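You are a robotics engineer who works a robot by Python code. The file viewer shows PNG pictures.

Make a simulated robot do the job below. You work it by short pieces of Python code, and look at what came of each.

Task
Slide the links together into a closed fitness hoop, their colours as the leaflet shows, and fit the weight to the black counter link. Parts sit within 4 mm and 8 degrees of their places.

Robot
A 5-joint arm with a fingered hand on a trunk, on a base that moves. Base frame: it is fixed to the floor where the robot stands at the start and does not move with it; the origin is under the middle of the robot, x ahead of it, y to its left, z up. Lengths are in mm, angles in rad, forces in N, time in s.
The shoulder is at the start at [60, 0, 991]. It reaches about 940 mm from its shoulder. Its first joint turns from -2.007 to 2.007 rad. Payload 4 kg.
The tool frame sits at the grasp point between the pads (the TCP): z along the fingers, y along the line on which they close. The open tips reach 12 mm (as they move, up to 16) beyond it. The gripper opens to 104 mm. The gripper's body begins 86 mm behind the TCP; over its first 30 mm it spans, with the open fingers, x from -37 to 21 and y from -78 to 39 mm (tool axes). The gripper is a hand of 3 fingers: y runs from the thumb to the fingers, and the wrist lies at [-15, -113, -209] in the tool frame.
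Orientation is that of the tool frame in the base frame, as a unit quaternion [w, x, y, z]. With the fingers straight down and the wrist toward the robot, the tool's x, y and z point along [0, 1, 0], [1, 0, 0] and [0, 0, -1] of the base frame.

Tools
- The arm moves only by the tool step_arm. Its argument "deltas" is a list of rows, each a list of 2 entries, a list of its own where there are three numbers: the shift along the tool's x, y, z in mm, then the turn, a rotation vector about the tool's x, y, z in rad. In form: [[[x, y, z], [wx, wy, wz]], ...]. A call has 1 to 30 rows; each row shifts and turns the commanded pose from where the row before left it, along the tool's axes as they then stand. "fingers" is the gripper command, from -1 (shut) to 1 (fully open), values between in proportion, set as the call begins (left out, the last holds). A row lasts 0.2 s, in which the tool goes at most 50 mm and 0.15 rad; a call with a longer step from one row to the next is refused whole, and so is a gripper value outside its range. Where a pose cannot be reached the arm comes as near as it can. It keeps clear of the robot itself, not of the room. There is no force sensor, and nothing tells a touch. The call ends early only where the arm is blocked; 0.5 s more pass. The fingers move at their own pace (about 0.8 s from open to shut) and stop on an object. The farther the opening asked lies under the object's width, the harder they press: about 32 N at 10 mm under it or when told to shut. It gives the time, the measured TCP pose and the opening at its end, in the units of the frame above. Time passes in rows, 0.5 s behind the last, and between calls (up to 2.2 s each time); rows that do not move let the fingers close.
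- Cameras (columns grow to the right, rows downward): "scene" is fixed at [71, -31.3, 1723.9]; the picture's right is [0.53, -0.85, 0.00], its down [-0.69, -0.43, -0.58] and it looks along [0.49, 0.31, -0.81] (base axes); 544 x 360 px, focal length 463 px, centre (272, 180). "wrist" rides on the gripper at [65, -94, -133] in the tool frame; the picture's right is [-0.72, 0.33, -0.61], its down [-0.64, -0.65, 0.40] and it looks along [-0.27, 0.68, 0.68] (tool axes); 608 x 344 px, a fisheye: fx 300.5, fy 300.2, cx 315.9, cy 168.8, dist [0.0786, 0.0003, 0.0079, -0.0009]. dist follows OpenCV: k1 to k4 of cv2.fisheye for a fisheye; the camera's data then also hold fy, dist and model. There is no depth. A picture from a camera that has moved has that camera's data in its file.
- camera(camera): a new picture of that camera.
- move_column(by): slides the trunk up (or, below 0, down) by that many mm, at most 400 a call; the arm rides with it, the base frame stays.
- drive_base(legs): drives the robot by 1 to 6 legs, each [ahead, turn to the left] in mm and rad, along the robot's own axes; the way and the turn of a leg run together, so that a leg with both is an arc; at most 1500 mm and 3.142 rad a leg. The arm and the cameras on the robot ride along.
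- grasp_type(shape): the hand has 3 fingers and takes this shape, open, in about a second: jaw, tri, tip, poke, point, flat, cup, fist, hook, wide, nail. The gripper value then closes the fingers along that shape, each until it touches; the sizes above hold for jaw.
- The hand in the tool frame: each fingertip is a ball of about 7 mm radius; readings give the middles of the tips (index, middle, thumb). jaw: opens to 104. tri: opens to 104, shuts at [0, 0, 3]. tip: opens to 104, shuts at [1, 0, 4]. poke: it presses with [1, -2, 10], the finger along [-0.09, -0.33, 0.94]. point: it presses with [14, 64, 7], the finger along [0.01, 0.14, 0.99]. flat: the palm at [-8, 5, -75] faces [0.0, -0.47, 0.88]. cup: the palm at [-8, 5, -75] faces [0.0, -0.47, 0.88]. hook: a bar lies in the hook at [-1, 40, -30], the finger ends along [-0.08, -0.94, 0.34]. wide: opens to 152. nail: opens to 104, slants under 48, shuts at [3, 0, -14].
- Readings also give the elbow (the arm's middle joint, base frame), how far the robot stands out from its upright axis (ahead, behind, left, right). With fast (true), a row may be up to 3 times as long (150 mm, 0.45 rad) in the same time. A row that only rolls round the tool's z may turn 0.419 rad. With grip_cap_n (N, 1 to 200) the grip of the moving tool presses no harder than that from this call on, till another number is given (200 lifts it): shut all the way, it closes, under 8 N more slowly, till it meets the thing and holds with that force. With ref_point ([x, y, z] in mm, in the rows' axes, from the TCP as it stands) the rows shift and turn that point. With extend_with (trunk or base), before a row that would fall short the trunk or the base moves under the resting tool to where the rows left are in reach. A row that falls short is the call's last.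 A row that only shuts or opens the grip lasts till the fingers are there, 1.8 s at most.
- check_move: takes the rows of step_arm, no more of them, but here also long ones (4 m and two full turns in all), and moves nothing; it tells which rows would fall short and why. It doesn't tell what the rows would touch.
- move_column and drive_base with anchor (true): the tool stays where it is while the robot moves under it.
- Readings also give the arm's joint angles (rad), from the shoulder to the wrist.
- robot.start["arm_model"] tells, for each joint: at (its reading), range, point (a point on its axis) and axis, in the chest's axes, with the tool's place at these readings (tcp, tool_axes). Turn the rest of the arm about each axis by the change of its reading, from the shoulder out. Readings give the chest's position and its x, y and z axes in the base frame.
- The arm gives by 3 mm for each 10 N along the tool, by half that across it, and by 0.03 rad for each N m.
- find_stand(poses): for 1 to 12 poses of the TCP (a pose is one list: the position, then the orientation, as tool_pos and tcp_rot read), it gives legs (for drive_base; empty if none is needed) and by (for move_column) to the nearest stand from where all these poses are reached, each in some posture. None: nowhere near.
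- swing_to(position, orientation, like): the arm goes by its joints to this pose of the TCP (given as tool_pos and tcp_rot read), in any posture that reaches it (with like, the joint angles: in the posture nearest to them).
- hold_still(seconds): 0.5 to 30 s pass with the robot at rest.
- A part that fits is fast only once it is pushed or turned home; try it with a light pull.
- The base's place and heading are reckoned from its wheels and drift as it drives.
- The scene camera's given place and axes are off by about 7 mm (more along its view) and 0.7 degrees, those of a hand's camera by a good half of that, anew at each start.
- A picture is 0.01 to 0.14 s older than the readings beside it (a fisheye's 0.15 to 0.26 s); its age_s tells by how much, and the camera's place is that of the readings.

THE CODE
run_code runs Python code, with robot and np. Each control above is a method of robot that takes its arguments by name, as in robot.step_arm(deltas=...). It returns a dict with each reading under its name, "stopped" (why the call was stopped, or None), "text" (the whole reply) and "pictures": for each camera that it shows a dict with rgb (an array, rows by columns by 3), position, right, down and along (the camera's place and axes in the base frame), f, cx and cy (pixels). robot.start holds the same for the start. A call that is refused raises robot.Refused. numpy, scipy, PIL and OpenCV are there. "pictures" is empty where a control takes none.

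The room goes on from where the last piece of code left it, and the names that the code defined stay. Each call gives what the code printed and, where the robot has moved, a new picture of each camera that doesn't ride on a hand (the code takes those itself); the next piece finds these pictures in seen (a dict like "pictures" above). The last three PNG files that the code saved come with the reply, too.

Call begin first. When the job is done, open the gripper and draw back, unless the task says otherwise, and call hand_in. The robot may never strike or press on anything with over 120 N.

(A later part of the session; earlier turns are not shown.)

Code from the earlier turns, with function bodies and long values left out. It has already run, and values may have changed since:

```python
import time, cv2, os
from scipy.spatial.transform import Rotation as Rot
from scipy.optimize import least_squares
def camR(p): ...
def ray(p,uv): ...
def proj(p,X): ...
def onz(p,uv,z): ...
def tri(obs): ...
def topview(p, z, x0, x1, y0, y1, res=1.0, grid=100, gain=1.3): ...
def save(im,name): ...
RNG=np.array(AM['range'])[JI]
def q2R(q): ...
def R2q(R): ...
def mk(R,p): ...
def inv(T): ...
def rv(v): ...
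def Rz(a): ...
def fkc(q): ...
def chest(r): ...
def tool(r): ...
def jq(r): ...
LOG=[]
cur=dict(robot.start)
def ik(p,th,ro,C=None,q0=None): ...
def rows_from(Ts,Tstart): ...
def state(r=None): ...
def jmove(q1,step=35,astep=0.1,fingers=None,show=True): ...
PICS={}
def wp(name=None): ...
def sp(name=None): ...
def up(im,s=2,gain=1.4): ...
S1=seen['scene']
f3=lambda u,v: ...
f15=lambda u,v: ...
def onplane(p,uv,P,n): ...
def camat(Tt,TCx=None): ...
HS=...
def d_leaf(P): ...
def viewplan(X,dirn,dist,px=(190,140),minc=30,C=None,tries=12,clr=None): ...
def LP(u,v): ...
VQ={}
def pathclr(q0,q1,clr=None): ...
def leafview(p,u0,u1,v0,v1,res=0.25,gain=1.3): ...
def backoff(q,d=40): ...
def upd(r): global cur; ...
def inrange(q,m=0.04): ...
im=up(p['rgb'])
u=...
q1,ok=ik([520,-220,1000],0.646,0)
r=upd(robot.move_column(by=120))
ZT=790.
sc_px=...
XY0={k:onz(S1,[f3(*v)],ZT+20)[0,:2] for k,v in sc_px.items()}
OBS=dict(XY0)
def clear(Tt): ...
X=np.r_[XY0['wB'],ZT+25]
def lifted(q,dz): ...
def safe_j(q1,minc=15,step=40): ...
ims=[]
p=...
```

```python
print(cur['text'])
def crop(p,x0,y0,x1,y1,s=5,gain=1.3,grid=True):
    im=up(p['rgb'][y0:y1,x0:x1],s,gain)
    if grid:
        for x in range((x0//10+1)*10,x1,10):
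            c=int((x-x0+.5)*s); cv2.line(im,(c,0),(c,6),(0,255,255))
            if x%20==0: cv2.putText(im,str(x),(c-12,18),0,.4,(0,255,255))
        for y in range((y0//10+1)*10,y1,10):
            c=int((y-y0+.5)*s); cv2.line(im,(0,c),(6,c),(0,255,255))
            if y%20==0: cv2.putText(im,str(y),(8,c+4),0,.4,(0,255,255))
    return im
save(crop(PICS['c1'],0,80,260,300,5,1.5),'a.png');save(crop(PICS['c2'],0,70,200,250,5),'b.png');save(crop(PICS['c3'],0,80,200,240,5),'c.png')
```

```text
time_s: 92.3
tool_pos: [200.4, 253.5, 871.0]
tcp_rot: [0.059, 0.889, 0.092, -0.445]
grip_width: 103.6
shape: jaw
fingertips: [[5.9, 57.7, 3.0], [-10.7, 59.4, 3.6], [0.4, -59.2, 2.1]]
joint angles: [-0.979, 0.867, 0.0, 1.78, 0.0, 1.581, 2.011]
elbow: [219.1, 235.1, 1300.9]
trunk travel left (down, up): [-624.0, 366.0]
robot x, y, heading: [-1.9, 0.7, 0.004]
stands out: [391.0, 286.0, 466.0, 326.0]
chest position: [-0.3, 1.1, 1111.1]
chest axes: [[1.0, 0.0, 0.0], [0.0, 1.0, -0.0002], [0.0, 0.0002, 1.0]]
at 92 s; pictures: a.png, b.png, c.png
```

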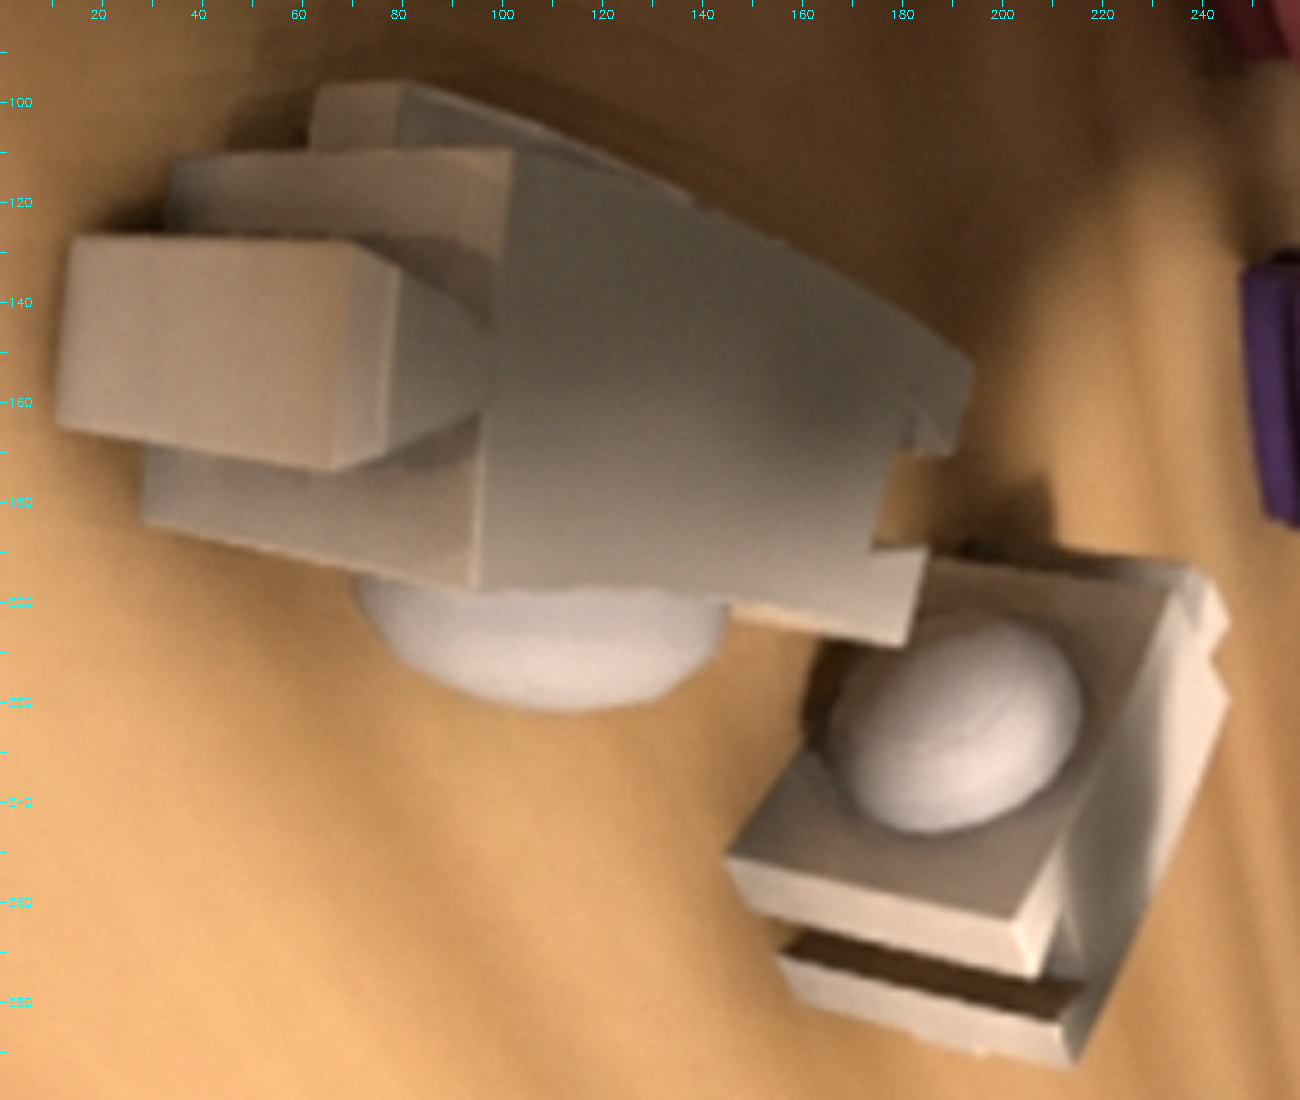

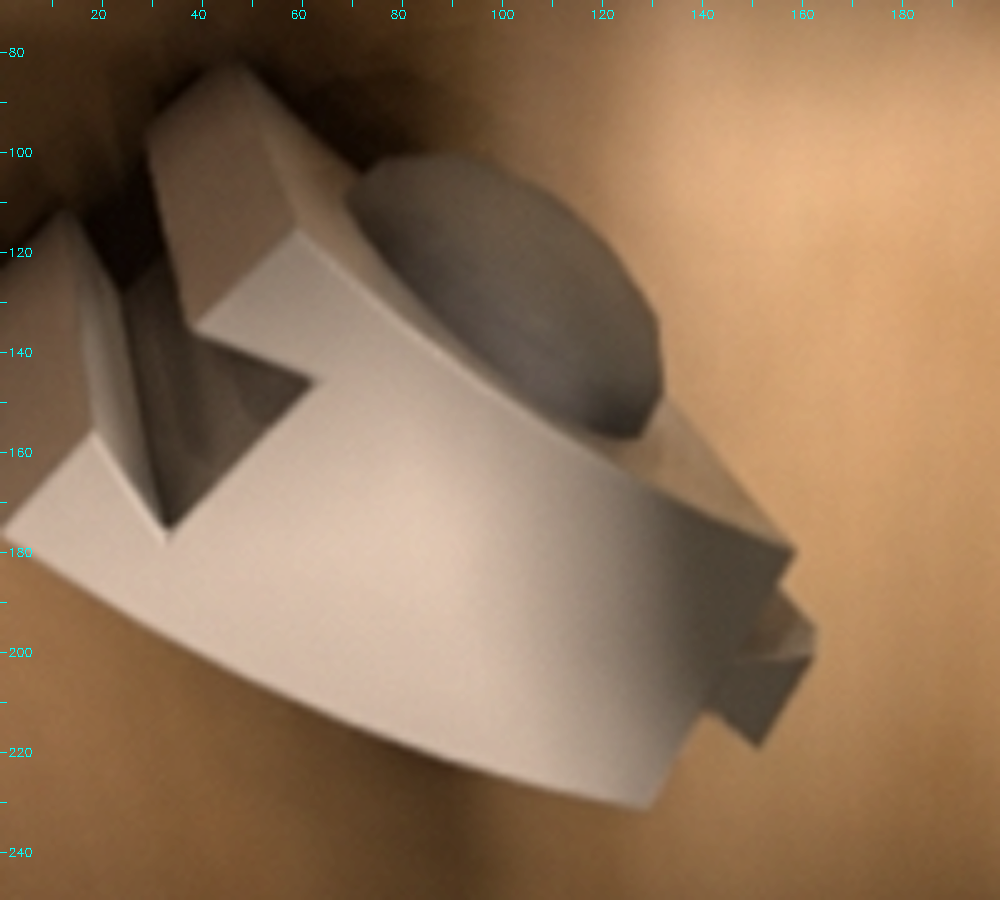

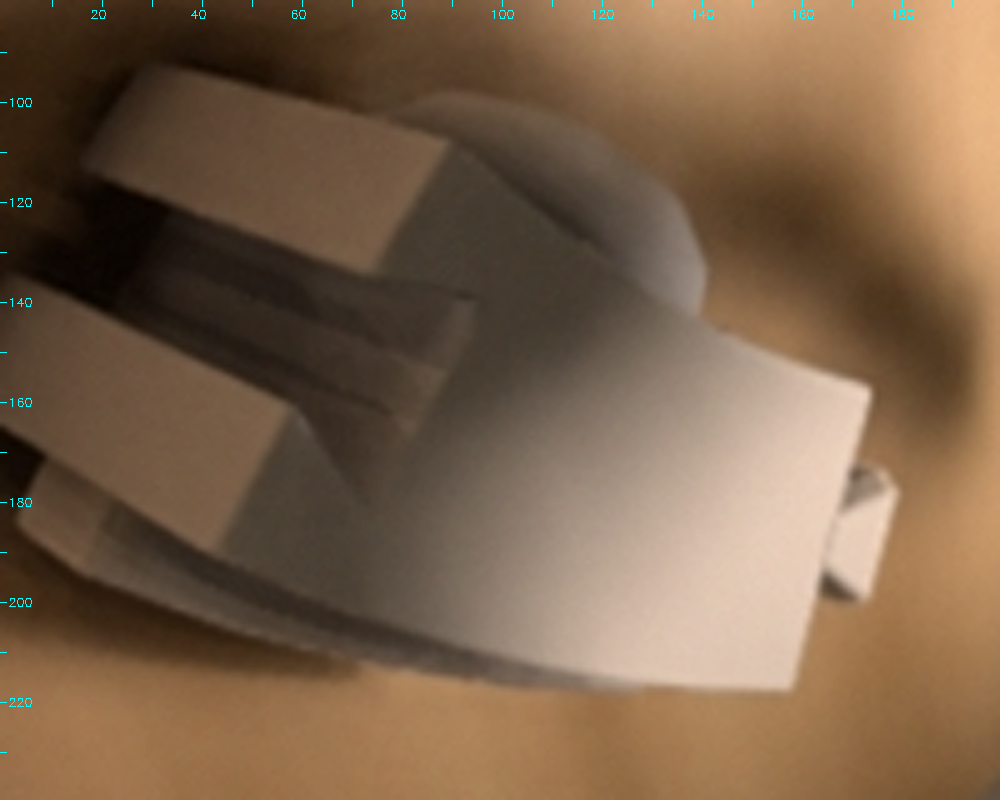

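```python
A9=np.radians(9)
def verts(m):
    R,t,H,g=m['R'],m['t'],m['H'],m['g']
    def E(s,u,v,z):  # s=+1 tab end, -1 slot end; u radial offset, v along CCW tangent
        er=np.array([np.cos(s*A9),np.sin(s*A9)]); et=np.array([-er[1],er[0]])
        P=er*(R+u)+et*v; return np.array([P[0]-R,P[1],z])
    V={}
    for s,n in ((1,'T'),(-1,'S')):
        for sg,io in ((1,'o'),(-1,'i')):
            V[n+io+'t']=E(s,sg*t/2,-s*g,H); V[n+io+'b']=E(s,sg*t/2,-s*g,0)
        V[n+'rot']=E(s,t/2+m['rp'],-s*g,m['r1']); V[n+'rob']=E(s,t/2+m['rp'],-s*g,m['r0'])
        V[n+'rit']=E(s,t/2,-s*g,m['r1']); V[n+'rib']=E(s,t/2,-s*g,m['r0'])
    for sg,io in ((1,'o'),(-1,'i')):
        V['h'+io+'b']=E(1,sg*m['w']/2,m['l'],0); V['h'+io+'m']=E(1,sg*m['w']/2,m['l'],H-m['ht']); V['h'+io+'t']=E(1,sg*m['w2']/2,m['l2'],H-m['dt'])
        V['n'+io+'b']=E(1,sg*m['n']/2,-g,0); V['n'+io+'m']=E(1,sg*m['n']/2,-g,H-m['ht']); V['n'+io+'t']=E(1,sg*m['n2']/2,-g,H-m['dt'])
        for z,tb in ((H,'t'),(0,'b')):
            V['m'+io+tb]=E(-1,sg*m['sn']/2,g,z); V['k'+io+tb]=E(-1,sg*m['sw']/2,m['sl'],z)
    return V
M0=dict(R=170,t=28,H=42,g=0.0,rp=5,r0=16,r1=26,w=14,l=8,ht=5,w2=11,l2=7,dt=0.,n=8,n2=5,sn=9,sw=16,sl=9)
marks={'c1':(0,80,dict(Tot=(513,150),Tit=(478,590),Tib=(143,522),Tob=(175,158),hob=(73,236),hib=(57,423),hom=(352,241),him=(333,471),hot=(400,266),hit=(386,452),Sot=(975,367),mot=(952,455),mit=(928,547),Sit=(906,645),kit=(870,549),Trot=(400,80),Trob=(318,87),Trit=(393,148),Trib=(308,152),nit=(488,398))),
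'c2':(0,70,dict(Sit=(298,230),mit=(190,330),kit=(320,380),kot=(166,535),mot=(97,432),Sot=(0,537),Tit=(797,550),Tot=(647,808),hit=(814,653),hot=(759,749),him=(818,628),nit=(735,662),mib=(146,135))),
'c3':(0,80,dict(Sit=(449,142),mit=(375,274),mot=(293,405),Sot=(216,553),kit=(475,295),kot=(368,500),Tit=(872,387),Tot=(793,689),hit=(898,490),hot=(868,597),Sib=(150,64),mib=(80,168),Srot=(78,570),Srob=(16,522),Srit=(112,497)))}
keys=[k for k in M0 if k not in('g',)]
def pert(p,d):
    c=dict(p); R=rv(d[3:])@camR(p); c['position']=p['position']+d[:3]; c['right'],c['down'],c['along']=R.T; return c
def lpose(x,y,z,a): return mk(Rz(a),[x,y,z])
def tf(T,P): return np.atleast_2d(P)@T[:3,:3].T+T[:3,3]
def res(x,show=False):
    m=dict(M0); m.update(zip(keys,x[:len(keys)])); V=verts(m); x=x[len(keys):]
    T=lpose(*x[:4]); out=[]; he=x[4:10]
    for i,(nm,(x0,y0,mk_)) in enumerate(marks.items()):
        p=PICS[nm]; Rc=camR(p); d=x[10+6*i:16+6*i]
        c=pert(p,np.r_[Rc@he[:3],Rc@he[3:]]+d)
        P=tf(T,[V[k] for k in mk_]); uv=np.array(list(mk_.values()))/5-.5+[x0,y0]
        e=proj(c,P)-uv; out+=list(e.ravel()/0.6)+list(d/([.7]*3+[.003]*3))
        if show: print(nm,dict(zip(mk_,e.round(1).tolist())),d)
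    return np.r_[out,he/([2.5]*3+[.005]*3)]
x0=np.r_[[M0[k] for k in keys],265,321,790,2.4,np.zeros(24)]
s=least_squares(res,x0,loss='soft_l1'); res(s.x,True)
M=dict(M0); M.update(zip(keys,s.x)); print({k:round(float(v),2) for k,v in M.items()}); print(s.x[len(keys):len(keys)+10],s.cost)
sd=np.sqrt(np.diag(np.linalg.inv(s.jac.T@s.jac))); print(dict(zip(keys,sd.round(2).tolist())))
```

```text
c1 {'Tot': [-0.0, -0.4], 'Tit': [-0.8, 0.0], 'Tib': [0.6, 0.0], 'Tob': [0.7, -0.1], 'hob': [-1.3, 0.1], 'hib': [-1.5, 0.3], 'hom': [0.5, 0.1], 'him': [0.2, -0.2], 'hot': [0.3, 0.5], 'hit': [-0.2, -0.0], 'Sot': [0.0, -0.9], 'mot': [-0.3, -0.1], 'mit': [-0.1, -0.3], 'Sit': [-0.3, -0.3], 'kit': [0.4, 0.2], 'Trot': [0.4, -0.2], 'Trob': [0.2, -0.5], 'Trit': [-0.4, 0.5], 'Trib': [0.2, 0.2], 'nit': [-0.2, 0.5]} [ 0.015  0.03  -0.09  -0.001  0.001  0.003]
c2 {'Sit': [-0.0, -0.3], 'mit': [0.5, 0.3], 'kit': [-1.1, -0.1], 'kot': [-0.1, -0.3], 'mot': [-0.2, -0.1], 'Sot': [0.0, -0.1], 'Tit': [0.5, 0.2], 'Tot': [0.4, 0.4], 'hit': [0.6, 0.0], 'hot': [0.2, -0.0], 'him': [-0.8, -1.4], 'nit': [-0.5, 0.7], 'mib': [0.2, 0.2]} [ 0.456  0.128  0.509 -0.001  0.001 -0.   ]
c3 {'Sit': [0.3, -0.2], 'mit': [-1.2, -0.2], 'mot': [-0.1, 0.3], 'Sot': [-0.1, 0.0], 'kit': [1.0, 1.0], 'kot': [0.1, 1.0], 'Tit': [0.0, 0.1], 'Tot': [0.0, -0.1], 'hit': [-0.4, -0.3], 'hot': [-0.2, 0.5], 'Sib': [-0.1, -0.0], 'mib': [-0.1, 0.2], 'Srot': [0.2, -0.9], 'Srob': [-0.4, -0.2], 'Srit': [0.7, -0.7]} [-0.482 -0.16  -0.363 -0.    -0.001 -0.003]
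{'R': 159.9, 't': 25.36, 'H': 36.64, 'g': 0.0, 'rp': 4.45, 'r0': 16.33, 'r1': 25.18, 'w': 12.34, 'l': 7.78, 'ht': 3.25, 'w2': 9.77, 'l2': 6.95, 'dt': -0.14, 'n': -13.2, 'n2': 3.62, 'sn': 8.2, 'sw': 13.33, 'sl': 7.64}
[263.034 325.394 783.611   2.328  -1.113   0.894  -0.354  -0.001  -0.004   0.006] 25.230400677597263
Traceback (most recent call last):
  File "code23", line 42, in <module>
    sd=np.sqrt(np.diag(np.linalg.inv(s.jac.T@s.jac))); print(dict(zip(keys,sd.round(2).tolist())))
                       ~~~~~~~~~~~~~^^^^^^^^^^^^^^^
numpy.linalg.LinAlgError: Singular matrix
at 92 s; pictures: none, as the robot has not moved
```

```python
jmove(lifted(jq(cur),60),step=25)
q,ok=ik([430,280,930],0,0); print(q,inrange(q)); safe_j(q)
ims=[]
for g in [0.3,0.0,-0.2,-0.4,-0.7,-1]:
    r=upd(robot.step_arm(deltas=[[[0,0,0],[0,0,0]]]*3,fingers=g)); print(g,r['grip_width'],r['fingertips'],r['tool_pos'],r['joint angles'])
    p=wp('g%.1f'%g); ims.append(p['rgb'][60:,150:])
save(up(np.vstack([np.hstack(ims[:3]),np.hstack(ims[3:])]),1.4,1.6),'w.png')
```

```text
n 3 err [ 1.612 -0.723  1.313] [0.001 0.003 0.001]
[-0.613  0.562  1.753  0.826  0.   ] True
0.3 67.3 [[5.7, 41.2, 4.1], [-10.8, 40.4, 4.5], [0.0, -41.0, 3.4]] [428.4, 280.8, 928.8] [-0.62, 0.565, 0.0, 1.751, 0.0, 0.829, 0.005]
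0.0 51.4 [[5.9, 33.5, 4.3], [-10.9, 32.7, 3.4], [0.3, -33.7, 2.7]] [428.4, 280.8, 928.8] [-0.62, 0.565, 0.0, 1.751, 0.0, 0.829, 0.005]
-0.2 40.9 [[5.5, 27.0, 3.4], [-11.8, 28.3, 4.6], [-0.5, -28.0, 2.9]] [428.4, 280.8, 928.8] [-0.62, 0.565, 0.0, 1.751, 0.0, 0.829, 0.005]
-0.4 30.8 [[6.4, 22.3, 4.2], [-11.4, 22.7, 4.3], [0.2, -23.7, 2.6]] [428.4, 280.8, 928.8] [-0.62, 0.565, 0.0, 1.751, 0.0, 0.829, 0.005]
-0.7 16.2 [[6.2, 15.4, 4.0], [-10.6, 14.0, 3.4], [-0.4, -15.1, 3.1]] [428.4, 280.8, 928.8] [-0.62, 0.565, 0.0, 1.751, 0.0, 0.829, 0.005]
-1 0.0 [[6.4, 1.5, 3.8], [-11.1, 0.2, 2.4], [-0.6, -0.8, 1.1]] [428.4, 280.8, 928.8] [-0.62, 0.565, 0.0, 1.751, 0.0, 0.829, 0.005]
at 105 s; pictures: scene, w.png
```

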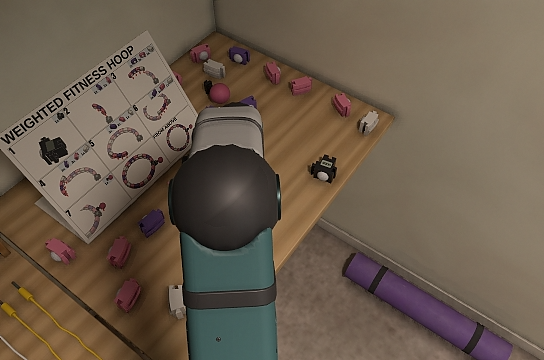

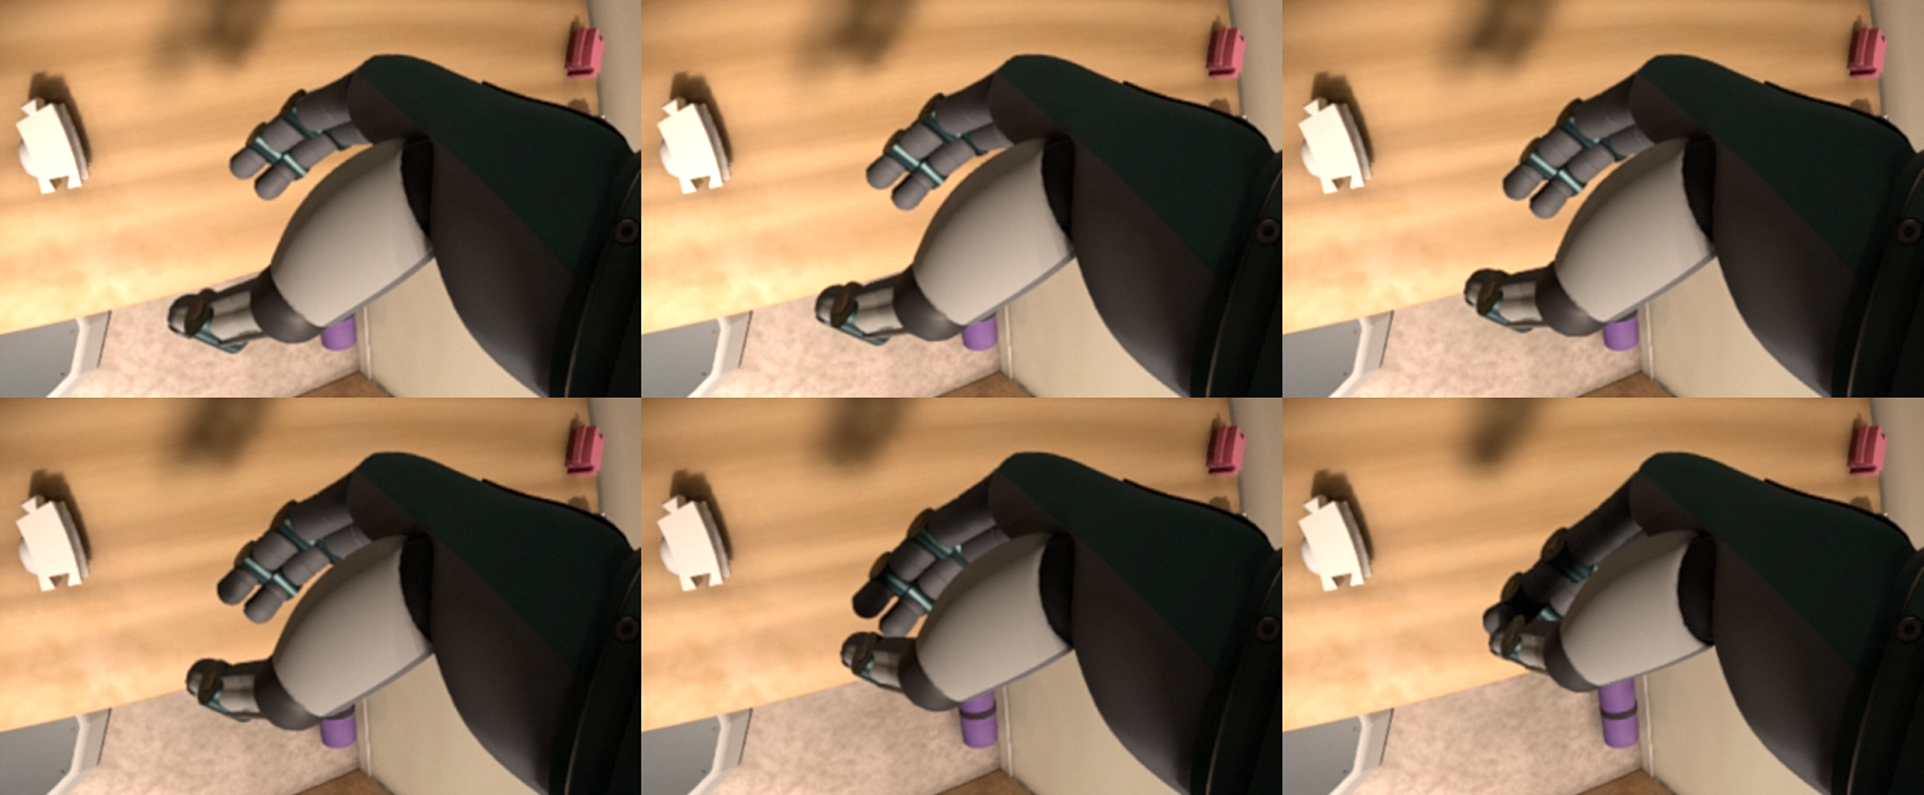

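```python
upd(robot.step_arm(deltas=[[[0,0,0],[0,0,0]]]*3,fingers=-0.3))
q,ok=ik([520,200,1100],0.9,0); assert inrange(q); jmove(q,step=45,astep=.14)
upd(robot.move_column(by=150))
best=None
for th in np.arange(1.0,2.4,0.2):
  for ro in np.arange(-2.8,2.9,0.2):
    for P in ([450,190,1360],[470,100,1350],[500,150,1330]):
        q,ok=ik(P,th,ro)
        if not inrange(q,0.08): continue
        T=chest(cur)@fkc(q); v=S1['position']-T[:3,3]; v/=np.linalg.norm(v)
        sc=-(T[:3,0]@v)
        if best is None or sc>best[0]: best=(sc,q,P,th,ro)
print(best,proj(S1,best[2]))
jmove(best[1],step=45,astep=.14); upd(robot.hold_still(seconds=.5)); p=sp('hand')
u=proj(p,cur['tool_pos'])[0].astype(int); 
x0,y0=max(u[0]-110,0),max(u[1]-60,0)
im=crop(p,x0,y0,x0+220,y0+170,5,1.6); T=tool(cur)
for P in cur['fingertips']+[[0,0,0],[0,0,-50],[0,50,0],[0,-50,0]]:
    w=(proj(p,tf(T,P))[0]-[x0,y0]+.5)*5; cv2.circle(im,(int(w[0]),int(w[1])),3,(255,0,0),-1)
save(im,'a.png')
```

```text
n 7 err [-0.2 -1.9  1.5] [-0.006  0.002  0.005]
Traceback (most recent call last):
  File "code25", line 14, in <module>
    print(best,proj(S1,best[2]))
                       ~~~~^^^
TypeError: 'NoneType' object is not subscriptable
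at 111 s; pictures: scene
```

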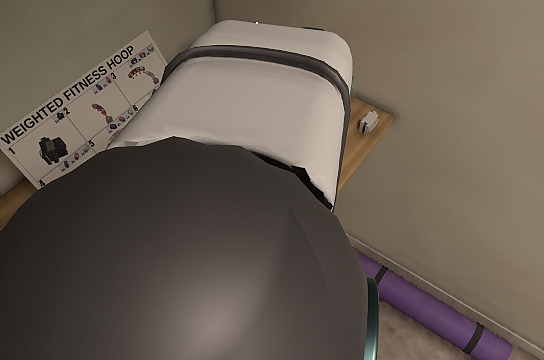

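```python
print(cur['elbow'])
upd(robot.move_column(by=-170))
best=None
for th in np.arange(1.0,2.6,0.2):
  for ro in np.arange(-2.8,2.9,0.4):
    for P in ([600,100,1230],[620,150,1230]):
        q,ok=ik(P,th,ro)
        if not inrange(q,0.08): continue
        T=chest(cur)@fkc(q); v=S1['position']-T[:3,3]; v/=np.linalg.norm(v)
        sc=abs(T[:3,0]@v)
        if best is None or sc>best[0]: best=(sc,q,P,th,ro)
print(best,proj(S1,best[2]))
jmove(best[1],step=45,astep=.14); upd(robot.hold_still(seconds=.5)); p=sp('hand')
u=proj(p,cur['tool_pos'])[0].astype(int); 
x0,y0=max(u[0]-90,0),max(u[1]-50,0)
im=crop(p,x0,y0,x0+160,y0+130,7,1.6); T=tool(cur)
for P in cur['fingertips']+[[0,0,0],[0,0,-50],[0,50,0],[0,-50,0]]:
    w=(proj(p,tf(T,P))[0]-[x0,y0]+.5)*7; cv2.circle(im,(int(w[0]),int(w[1])),3,(255,0,0),-1)
save(im,'a.png')
```

```text
[81.8, 11.6, 1599.5]
(np.float64(0.9990388777624807), array([-0.322,  0.55 ,  2.102, -1.91 , -1.6  ]), [620, 150, 1230], np.float64(2.3999999999999995), np.float64(-1.6)) [[359.876  72.843]]
n 16 err [ 0.8  0.5 -0.7] [-0.002 -0.002 -0.002]
at 118 s; pictures: scene, a.png
```

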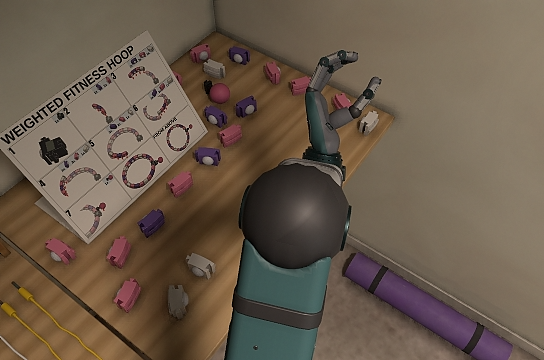

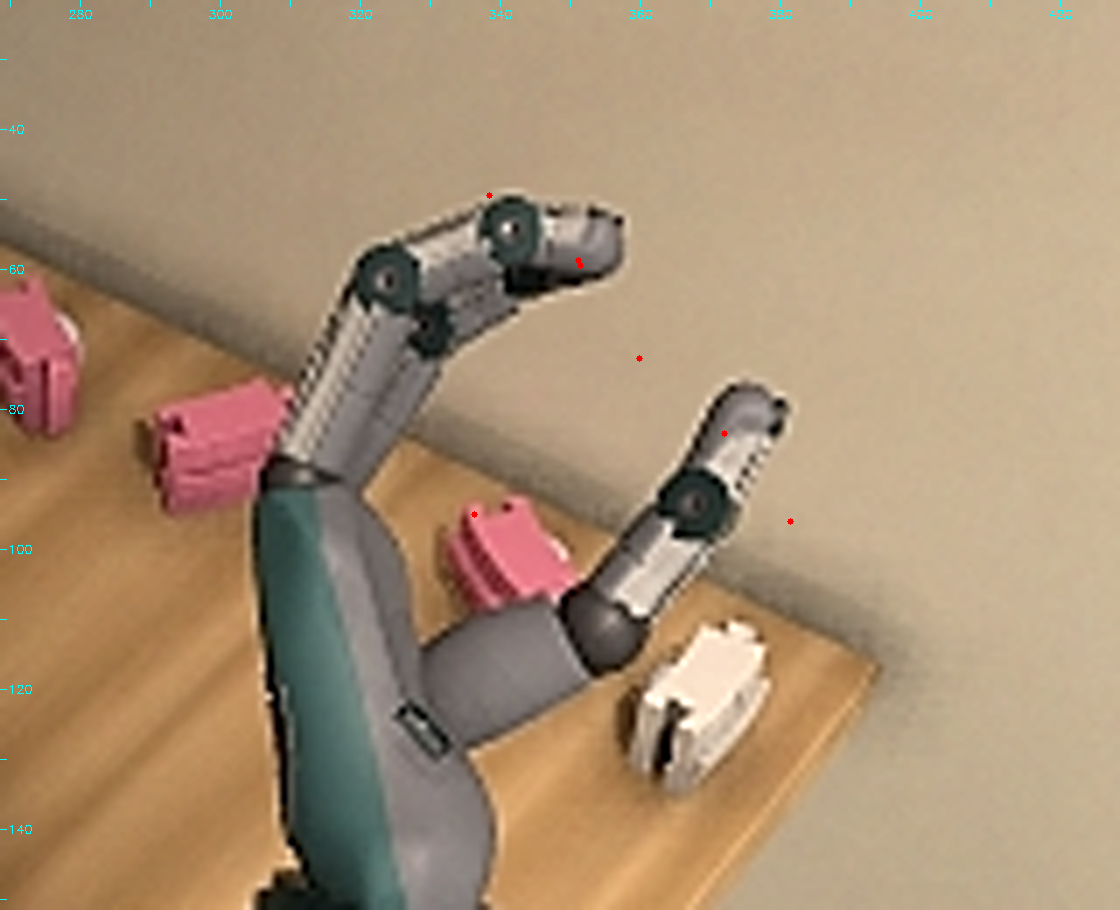

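```python
qs=[VQ['c1']+(VQ['c2']-VQ['c1'])*t for t in np.linspace(0,1,12)]
Cc=chest(PICS['c1']['r'])
print([round(clear(Cc@fkc(q)).min()) for q in qs])
print([ (l['time_s'],l['tool_pos']) for l in LOG if 75<l['time_s']<93])
XY0['wA']=onz(seen['scene'],[(200,266)],ZT+20)[0,:2]; OBS['wA']=XY0['wA']; print(XY0['wA'])

M.update(n=7.0,g=0.2,dt=0.0,dc=0.0,da=9.0,db=16.0,dh=13.0,dz=17.0)
def EE(m,s,u,v,z):
    er=np.array([np.cos(s*A9),np.sin(s*A9)]); et=np.array([-er[1],er[0]])
    P=er*(m['R']+u)+et*v; return np.array([P[0]-m['R'],P[1],z])
def arc(m,u,z,n=8):
    r=m['R']+u; a=A9-m['g']/r; t=np.linspace(-a,a,n+1)
    return np.stack([r*np.cos(t)-m['R'],r*np.sin(t),np.full(n+1,z)],1)
def link_edges(m):
    V=verts(m); E=[]
    def add(a,b,n,w,tag): E.append((V[a] if isinstance(a,str) else a,V[b] if isinstance(b,str) else b,n,w,tag))
    t=m['t']
    for u,z,w,tag in ((t/2,m['H'],1,'top'),(-t/2,m['H'],1,'top'),(t/2,0,.4,'bot'),(-t/2,0,.4,'bot'),(t/2+m['rp'],m['r1'],.6,'rail'),(t/2+m['rp'],m['r0'],.5,'rail')):
        A=arc(m,u,z)
        for i in range(8): add(A[i],A[i+1],3,w,tag)
    for io in 'oi':
        add('T'+io+'t','n'+io+'t',5,1,'Tend'); add('T'+io+'b','n'+io+'b',4,.4,'bot')
        add('S'+io+'t','m'+io+'t',5,1,'Send'); add('S'+io+'b','m'+io+'b',4,.4,'bot')
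        add('m'+io+'t','k'+io+'t',4,1,'slot'); add('n'+io+'t','h'+io+'t',3,.7,'tab')
        add('T'+io+'t','T'+io+'b',12,.7,'Tv'); add('S'+io+'t','S'+io+'b',12,.7,'Sv'); add('m'+io+'t','m'+io+'b',12,.7,'Sv')
        add('h'+io+'m','h'+io+'b',12,.7,'tabv'); add('h'+io+'m','n'+io+'m',3,.5,'tab'); add('h'+io+'m','h'+io+'t',1,.5,'tab'); add('h'+io+'b','n'+io+'b',3,.4,'bot')
    add('kot','kit',6,1,'slot'); add('hot','hit',5,.8,'tab'); add('hom','him',5,.6,'tab'); add('hob','hib',5,.4,'bot')
    for n in 'TS':
        add(n+'rot',n+'rob',3,.6,'rail'); add(n+'rot',n+'rit',2,.6,'rail'); add(n+'rob',n+'rib',2,.5,'rail')
    return E
def sample_edges(E):
    P=[];D=[];W=[];G=[]
    for a,b,n,w,tag in E:
        for k in range(n):
            f=(k+.5)/n if tag in('top','bot','rail') else (k+1)/(n+1)
            P.append(a+(b-a)*f); D.append((b-a)/np.linalg.norm(b-a)); W.append(w); G.append(tag)
    return np.array(P),np.array(D),np.array(W),np.array(G)
def dome_c(m): return np.array([-m['t']/2+m['dc'],0,m['dz']]),np.array([m['da'],m['db'],m['dh']])
def dome_pts(m,cam):
    c,a=dome_c(m); e=(cam-c)/a; L=np.linalg.norm(e); n=e/L
    u=np.cross(n,[0,1,0.01]); u/=np.linalg.norm(u); v=np.cross(n,u)
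    t=np.linspace(0,2*np.pi,40,endpoint=False)[:,None]; r=np.sqrt(1-1/L**2)
    P=(n/L+r*(np.cos(t)*u+np.sin(t)*v))*a+c; D=(-np.sin(t)*u+np.cos(t)*v)*a
    ok=np.hypot(P[:,0]+m['R'],P[:,1])<m['R']-m['t']/2-0.7
    # base curve
    t=t[:,0]; x=np.full(len(t),-m['t']/2)
    for i in range(4):
        k=np.sqrt(np.maximum(1-((x-c[0])/a[0])**2,.01)); y=k*a[1]*np.cos(t); z=c[2]+k*a[2]*np.sin(t)
        x=np.sqrt((m['R']-m['t']/2)**2-y**2)-m['R']
    B=np.stack([x,y,z],1); DB=np.roll(B,-1,0)-np.roll(B,1,0)
    nb=(B-c)/a**2; okb=(np.sum(nb*(cam-B),1)>0)&(cam[0]<-m['t']/2)
    D=np.vstack([D,DB]); 
    return np.vstack([P,B]),D/np.linalg.norm(D,axis=1)[:,None],np.r_[ok,okb]*0.6
def link_tris(m):
    V=verts(m); T=[]; t=m['t']
    def quad(a,b,c,d): T.append([a,b,c]); T.append([a,c,d])
    def wall(A,z0,z1):
        for i in range(len(A)-1):
            a,b=A[i],A[i+1]; quad(np.r_[a[:2],z0],np.r_[b[:2],z0],np.r_[b[:2],z1],np.r_[a[:2],z1])
    O=arc(m,t/2,m['H']); I=arc(m,-t/2,m['H']); H=m['H']
    wall(list(O)+list(I[::-1])+[V['mit'],V['kit'],V['kot'],V['mot'],O[0]],0,H)
    for i in range(2,8): quad(O[i],O[i+1],I[i+1],I[i])
    quad(O[2],I[2],V['kit'],V['kot'])
    for A,io in ((O,'o'),(I,'i')):
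        quad(A[0],A[1],V['k'+io+'t'],V['m'+io+'t']); T.append([A[1],A[2],V['k'+io+'t']])
    for a,b in (('b','m'),('m','t')):
        for p,q in (('no','ho'),('ho','hi'),('hi','ni')): quad(V[p+a],V[q+a],V[q+b],V[p+b])
    quad(V['not'],V['hot'],V['hit'],V['nit'])
    Ro=arc(m,t/2+m['rp'],m['r1']); Ri=arc(m,t/2,m['r1']); wall([Ri[0]]+list(Ro)+[Ri[-1]],m['r0'],m['r1'])
    for i in range(8): quad(Ro[i],Ro[i+1],Ri[i+1],Ri[i])
    return np.array(T)
def occluded(P,cam,tris,eps=0.6):
    d=cam-P; L=np.linalg.norm(d,axis=1); d=d/L[:,None]
    v0=tris[:,0]; e1=tris[:,1]-v0; e2=tris[:,2]-v0
    s=cam-v0; n=np.cross(e1,e2); a=np.cross(e2,s); b=np.cross(s,e1)
    dd=-d
    det=-(dd@n.T); det=np.where(np.abs(det)<1e-9,1e-9,det)
    u=(dd@a.T)/det; v=(dd@b.T)/det; t=np.sum(s*n,1)[None]/det
    return np.any((u>=0)&(v>=0)&(u+v<=1)&(t>0)&(t<L[:,None]-eps),1)
def occ_ell(P,cam,c,a,eps=0.02):
    o=(cam-c)/a; d=(P-cam)/a; A=np.sum(d*d,1); B=d@o; Cc=o@o-(1-eps)**2
    disc=B*B-A*Cc; t=(-B-np.sqrt(np.maximum(disc,0)))/A
    return (disc>0)&(t>0)&(t<0.997)
class Model:
    def __init__(s,m,edges=None,tris=None,dome=True):
        s.m=dict(m); s.P,s.D,s.W,s.G=sample_edges(link_edges(m) if edges is None else edges); s.tris=link_tris(m) if tris is None else tris; s.dome=dome
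    def pts(s,cam):
        if not s.dome: return s.P,s.D,s.W
        P,D,W=dome_pts(s.m,cam); return np.vstack([s.P,P]),np.vstack([s.D,D]),np.r_[s.W,W]
    def hides(s,P,cam):
        o=occluded(P,cam,s.tris)
        if s.dome: o|=occ_ell(P,cam,*dome_c(s.m))
        return o
LM=Model(M)
def visible(p,T,mod,others=(),mask=None):
    cam=tf(inv(T),p['position'])[0]; P,D,W=mod.pts(cam); W=W*~mod.hides(P,cam)
    Pw=tf(T,P)
    for To,mo in others:
        if np.linalg.norm(To[:3,3]-T[:3,3])>130: continue
        Ti=inv(To); W=W*~mo.hides(tf(Ti,Pw),tf(Ti,p['position'])[0])
    uv=proj(p,Pw); h,w=p['rgb'].shape[:2]
    ins=(uv[:,0]>3)&(uv[:,0]<w-4)&(uv[:,1]>3)&(uv[:,1]<h-4); W=W*ins
    if mask is not None:
        W=W*~mask[np.clip(uv[:,1].round().astype(int),0,h-1),np.clip(uv[:,0].round().astype(int),0,w-1)]
    return P,D,W
def draw(p,items,box=None,s=4,gain=1.2,mask=None,pad=25):
    UV=[]
    for i,(T,mod) in enumerate(items):
        P,D,W=visible(p,T,mod,[x for j,x in enumerate(items) if j!=i],mask); UV.append(proj(p,tf(T,P[W>0])) if (W>0).any() else np.zeros((0,2)))
    h,w=p['rgb'].shape[:2]
    if box is None:
        A=np.vstack(UV); box=(max(int(A[:,0].min())-pad,0),max(int(A[:,1].min())-pad,0),min(int(A[:,0].max())+pad,w),min(int(A[:,1].max())+pad,h))
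    im=crop(p,*box,s,gain,grid=False)
    for i,uv in enumerate(UV):
        for u in (uv-box[:2]+.5)*s-.5: cv2.circle(im,(int(round(u[0]*16)),int(round(u[1]*16))),18,[(0,255,0),(0,255,255),(255,255,0)][i%3],-1,cv2.LINE_AA,4)
    return im
def tile(ims,n):
    h=max(i.shape[0] for i in ims); w=max(i.shape[1] for i in ims)
    ims=[np.pad(i,((0,h-i.shape[0]),(0,w-i.shape[1]),(0,0))) for i in ims]
    while len(ims)%n: ims.append(ims[0]*0)
    return np.vstack([np.hstack(ims[i:i+n]) for i in range(0,len(ims),n)])
xs=s.x[len(keys):]; TwB=lpose(*xs[:4]); CP={}
for i,nm in enumerate(marks):
    p=PICS[nm]; Rc=camR(p); CP[nm]=pert(p,np.r_[Rc@xs[4:7],Rc@xs[7:10]]+xs[10+6*i:16+6*i])
save(tile([draw(CP[n],[(TwB,LM)]) for n in CP],2),'a.png')
```

```text
[26, -9, -19, -22, -42, -57, -64, -63, -55, -39, -14, 20]
[(79.5, [338.4, 371.6, 864.9]), (80.0, [337.6, 371.7, 865.9]), (81.9, [346.0, 389.1, 1048.2]), (87.2, [216.0, 220.6, 1009.1]), (89.2, [214.3, 223.2, 847.4]), (89.7, [214.4, 223.1, 847.2]), (91.1, [200.1, 253.2, 871.3]), (91.6, [200.4, 253.4, 871.0]), (91.8, [200.4, 253.5, 871.0]), (92.3, [200.4, 253.5, 871.0])]
[351.615 326.974]
at 118 s; pictures: a.png
```

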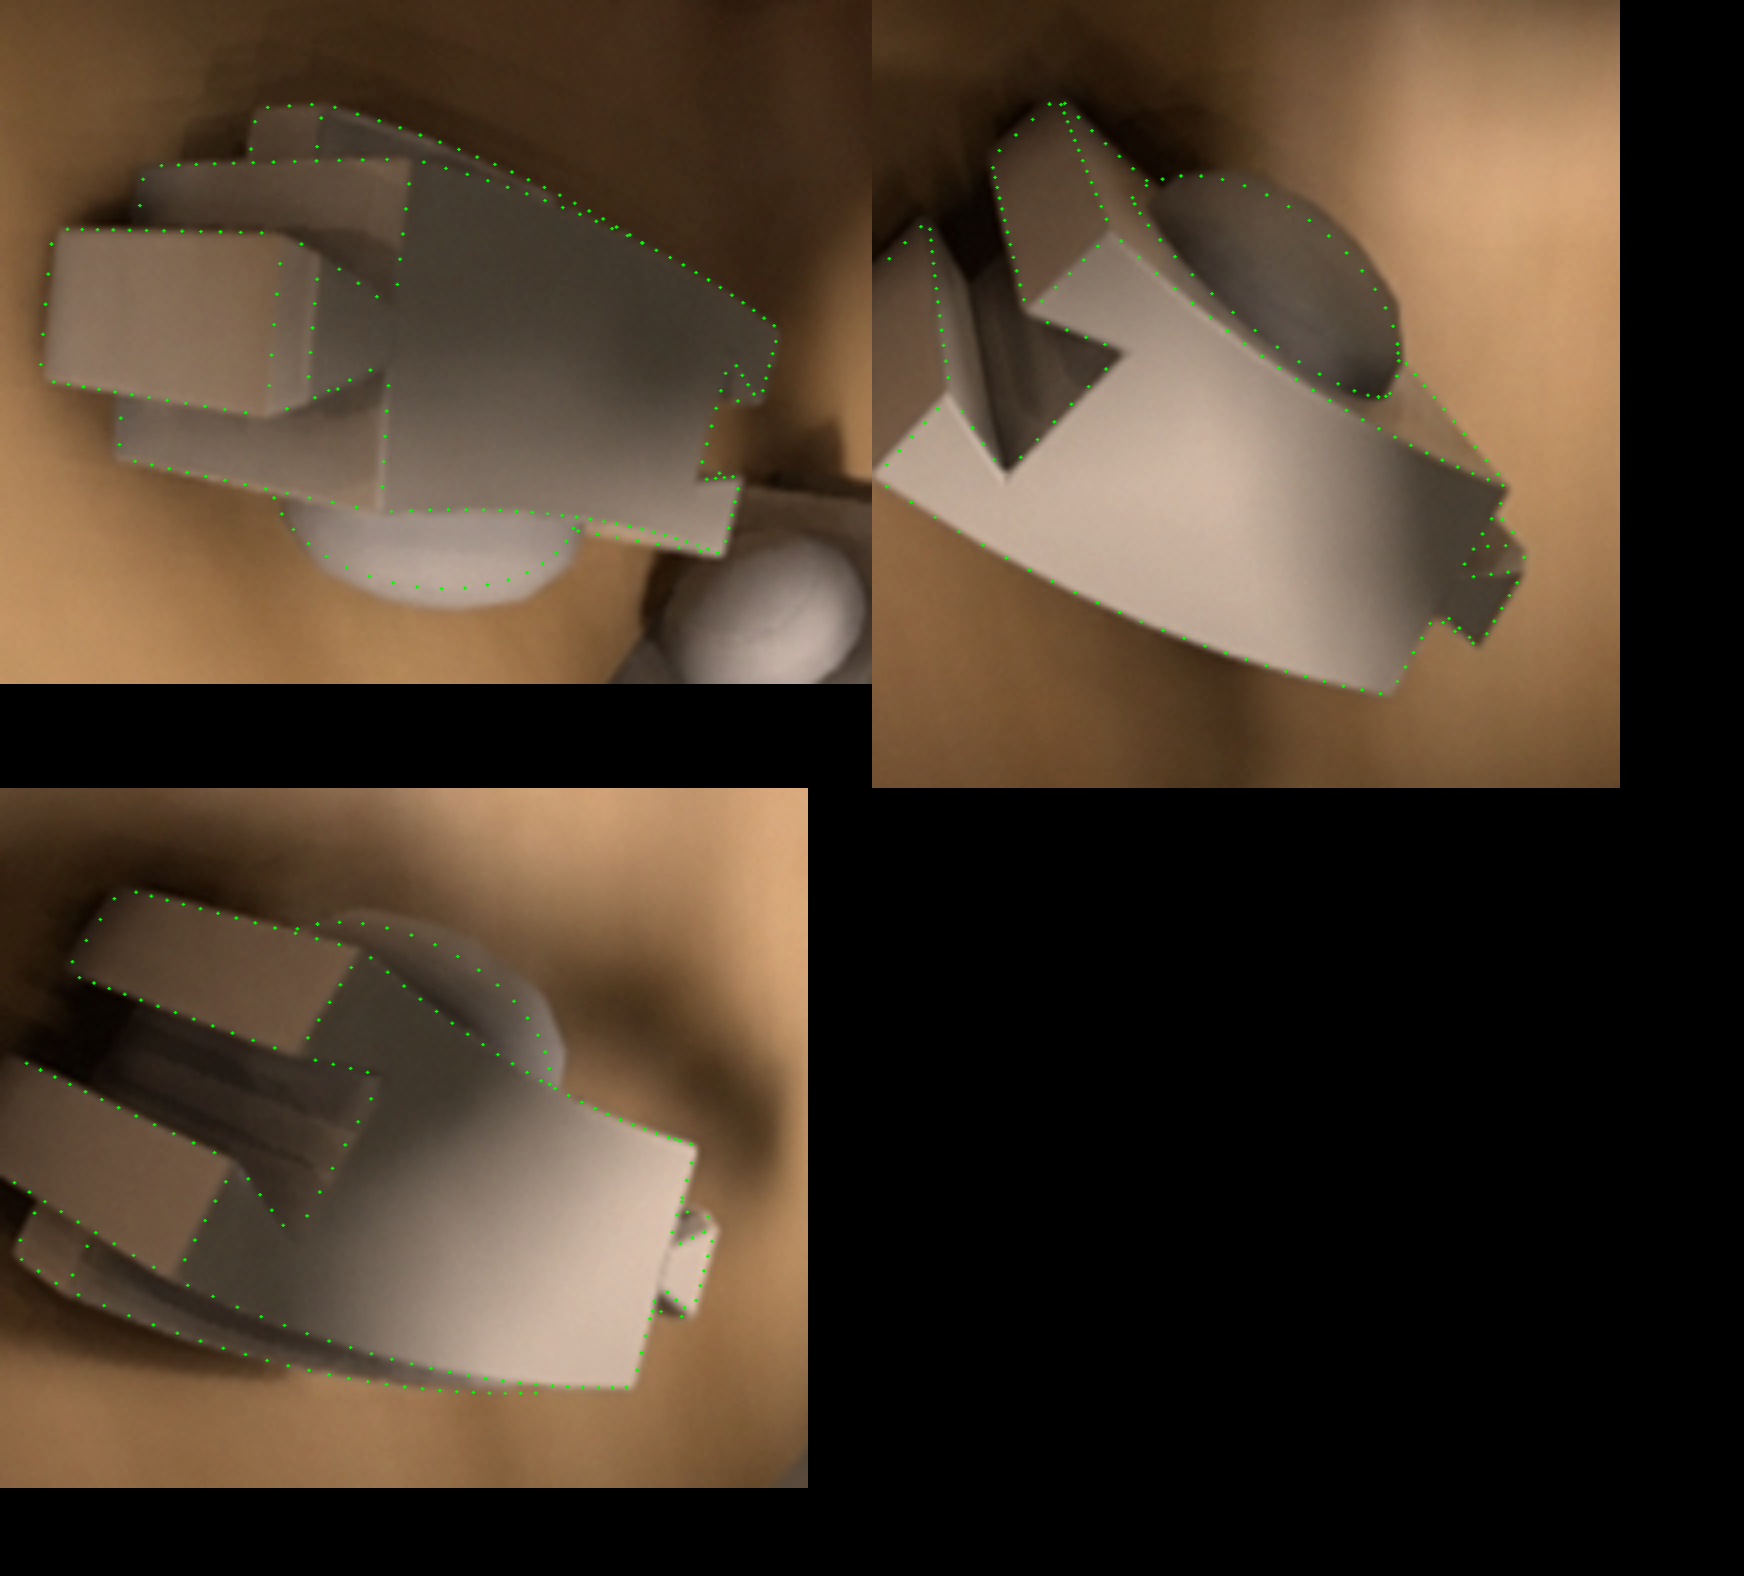

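```python
print(proj(PICS['c1'],[[311,409,808],[351,327,808]]))
from scipy.ndimage import map_coordinates, gaussian_filter1d
def prep(p):
    if 'F' not in p:
        f=p['rgb'].astype(np.float32); f=cv2.GaussianBlur(f,(0,0),0.6)
        f=np.sqrt(f+8)*14
        Y=f.mean(2); p['F']=np.dstack([Y,(f[...,0]-f[...,1])*1.5,(f[...,1]-f[...,2])*1.3]).astype(np.float32)
    return p['F']
def search(p,uv,nrm,L):
    F=prep(p); ss=np.arange(-L-1,L+1.01,0.5); tg=np.stack([-nrm[:,1],nrm[:,0]],1); acc=0
    for k in (-1,0,1):
        Q=(uv[:,None]+nrm[:,None]*ss[None,:,None]+tg[:,None]*k).astype(np.float32)
        acc=acc+cv2.remap(F,Q[...,0].copy(),Q[...,1].copy(),cv2.INTER_CUBIC,borderMode=cv2.BORDER_REPLICATE)
    g=np.linalg.norm(acc[:,2:]-acc[:,:-2],axis=2)/3; ss=ss[1:-1]
    mx=(g[:,1:-1]>=g[:,2:])&(g[:,1:-1]>g[:,:-2])
    sc=np.where(mx,np.sqrt(g[:,1:-1])*np.exp(-0.5*(ss[1:-1]/(L*0.6))**2),0); j=sc.argmax(1)+1; i=np.arange(len(uv))
    a,b,c=g[i,j-1],g[i,j],g[i,j+1]; d=ss[j]+0.5*0.5*(a-c)/np.minimum(a-2*b+c,-1e-6)
    w=np.where(sc.max(1)>0,np.clip((b-1.2)/5,0,1),0)
    return np.where(w>0,d,0),w
def corr(p,T,mod,L,others=(),mask=None):
    P,D,W=visible(p,T,mod,others,mask); idx=np.where(W>0)[0]
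    if len(idx)==0: return idx,P[idx],np.zeros((0,2)),np.zeros((0,2)),W[idx]
    P,D,W=P[idx],D[idx],W[idx]
    uv=proj(p,tf(T,P)); t=proj(p,tf(T,P+0.2*D))-uv; tl=np.linalg.norm(t,axis=1); t/=tl[:,None]; n=np.stack([-t[:,1],t[:,0]],1)
    d,w=search(p,uv,n,L); dist=np.linalg.norm(tf(T,P)-p['position'],axis=1)
    w=w*W*np.clip(tl/(0.2*p['f']/dist)*1.5,0,1)
    return idx,P,uv+n*d[:,None],n,w
def dT(T,x): return mk(rv(x[3:6])@T[:3,:3],T[:3,3]+x[:3])
def fit(p,T,mod=None,sig=(20,20,.01,1e-4,1e-4,.5),Ls=(6,4,3,2,2,1.5),others=(),mask=None,Tp=None,parts=None):
    """6-dof fit; prior sig about Tp (world axes). parts: list of (offset,model) fitted as one rigid body"""
    mod=LM if mod is None else mod; Tp=T if Tp is None else Tp; sig=np.array(sig,float)
    parts=[(np.eye(4),mod)] if parts is None else parts
    for L in Ls:
        cs=[]
        for i,(O,mo) in enumerate(parts):
            _,P,q,n,w=corr(p,T@O,mo,L,list(others)+[(T@O2,m2) for j,(O2,m2) in enumerate(parts) if j!=i],mask)
            cs.append((tf(O,P) if len(P) else P,q,n,w))
        P,q,n,w=[np.concatenate(z) for z in zip(*cs)]
        if len(P)<8: return T,dict(n=len(P),rms=9,inl=0,sd=sig)
        for it in range(3):
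            e=np.sum((proj(p,tf(T,P))-q)*n,1); J=np.zeros((len(P),6))
            for k in range(6):
                x=np.zeros(6); h=0.05 if k<3 else 0.001; x[k]=h
                J[:,k]=(np.sum((proj(p,tf(dT(T,x),P))-q)*n,1)-e)/h
            c=max(L*0.3,0.5); ww=w/(1+(e/c)**2)/0.7**2
            x0=np.r_[T[:3,3]-Tp[:3,3],Rot.from_matrix(T[:3,:3]@Tp[:3,:3].T).as_rotvec()]
            A=J.T@(J*ww[:,None])+np.diag(1/sig**2); T=dT(T,-np.linalg.solve(A,J.T@(ww*e)+x0/sig**2))
    e=np.sum((proj(p,tf(T,P))-q)*n,1); g=(w>0.1)&(np.abs(e)<0.8)
    return T,dict(n=len(P),inl=round(float(g.mean()),2),rms=round(float(np.sqrt(np.mean(e[g]**2))),2) if g.any() else 9,sd=np.sqrt(np.diag(np.linalg.inv(A))))
def yaw(T): return np.arctan2(T[1,0],T[0,0])
def pp(T):
    a=yaw(T); r=Rot.from_matrix(Rz(-a)@T[:3,:3]).as_rotvec()
    return '[%.1f %.1f %.1f | yaw %.1f tilt %.1f %.1f]'%(*T[:3,3],np.degrees(a),np.degrees(r[0]),np.degrees(r[1]))
# shape refinement on the three close views
sk=['R','t','H','rp','r0','r1','w','l','ht','w2','l2','n2','sn','sw','sl','dc','da','db','dh','dz']
Tv={n:TwB.copy() for n in CP}; m=dict(M); m.update(da=10.,dc=-1.)
for L in (6,4,3,2,2):
    mod=Model(m); C={n:corr(CP[n],Tv[n],mod,L) for n in CP}
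    def res(x):
        mm=dict(m); mm.update(zip(sk,x[:len(sk)])); P0=sample_edges(link_edges(mm))[0]; out=[]
        for i,n in enumerate(CP):
            d=x[len(sk)+6*i:len(sk)+6*i+6]; T=dT(Tv[n],d); idx,_,q,nn,w=C[n]
            P=np.vstack([P0,dome_pts(mm,tf(inv(Tv[n]),CP[n]['position'])[0])[0]])[idx]
            out+=[np.sum((proj(CP[n],tf(T,P))-q)*nn,1)*np.sqrt(w),(T[:3,3]-TwB[:3,3])/3,d[3:]/.02]
        return np.r_[np.concatenate(out),(mm['H']-36.6)*10,(x[:len(sk)]-[M[k] for k in sk])/3]
    so=least_squares(res,np.r_[[m[k] for k in sk],np.zeros(18)],loss='cauchy',f_scale=max(.6,L/4),max_nfev=8)
    m.update(zip(sk,so.x))
    for i,n in enumerate(CP): Tv[n]=dT(Tv[n],so.x[len(sk)+6*i:len(sk)+6*i+6])
print({k:round(float(v),2) for k,v in m.items()})
M=m; LM=Model(M)
save(tile([draw(CP[n],[(Tv[n],LM)]) for n in CP],2),'a.png')
```

```text
[[230.923 148.661]
 [190.953 289.048]]
{'R': 161.62, 't': 25.41, 'H': 36.6, 'g': 0.2, 'rp': 4.42, 'r0': 16.23, 'r1': 24.69, 'w': 12.52, 'l': 6.98, 'ht': 4.54, 'w2': 10.0, 'l2': 6.95, 'dt': 0.0, 'n': 7.0, 'n2': 4.29, 'sn': 7.79, 'sw': 13.46, 'sl': 8.29, 'dc': -1.37, 'da': 9.08, 'db': 14.25, 'dh': 14.07, 'dz': 18.2}
at 118 s; pictures: a.png
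```

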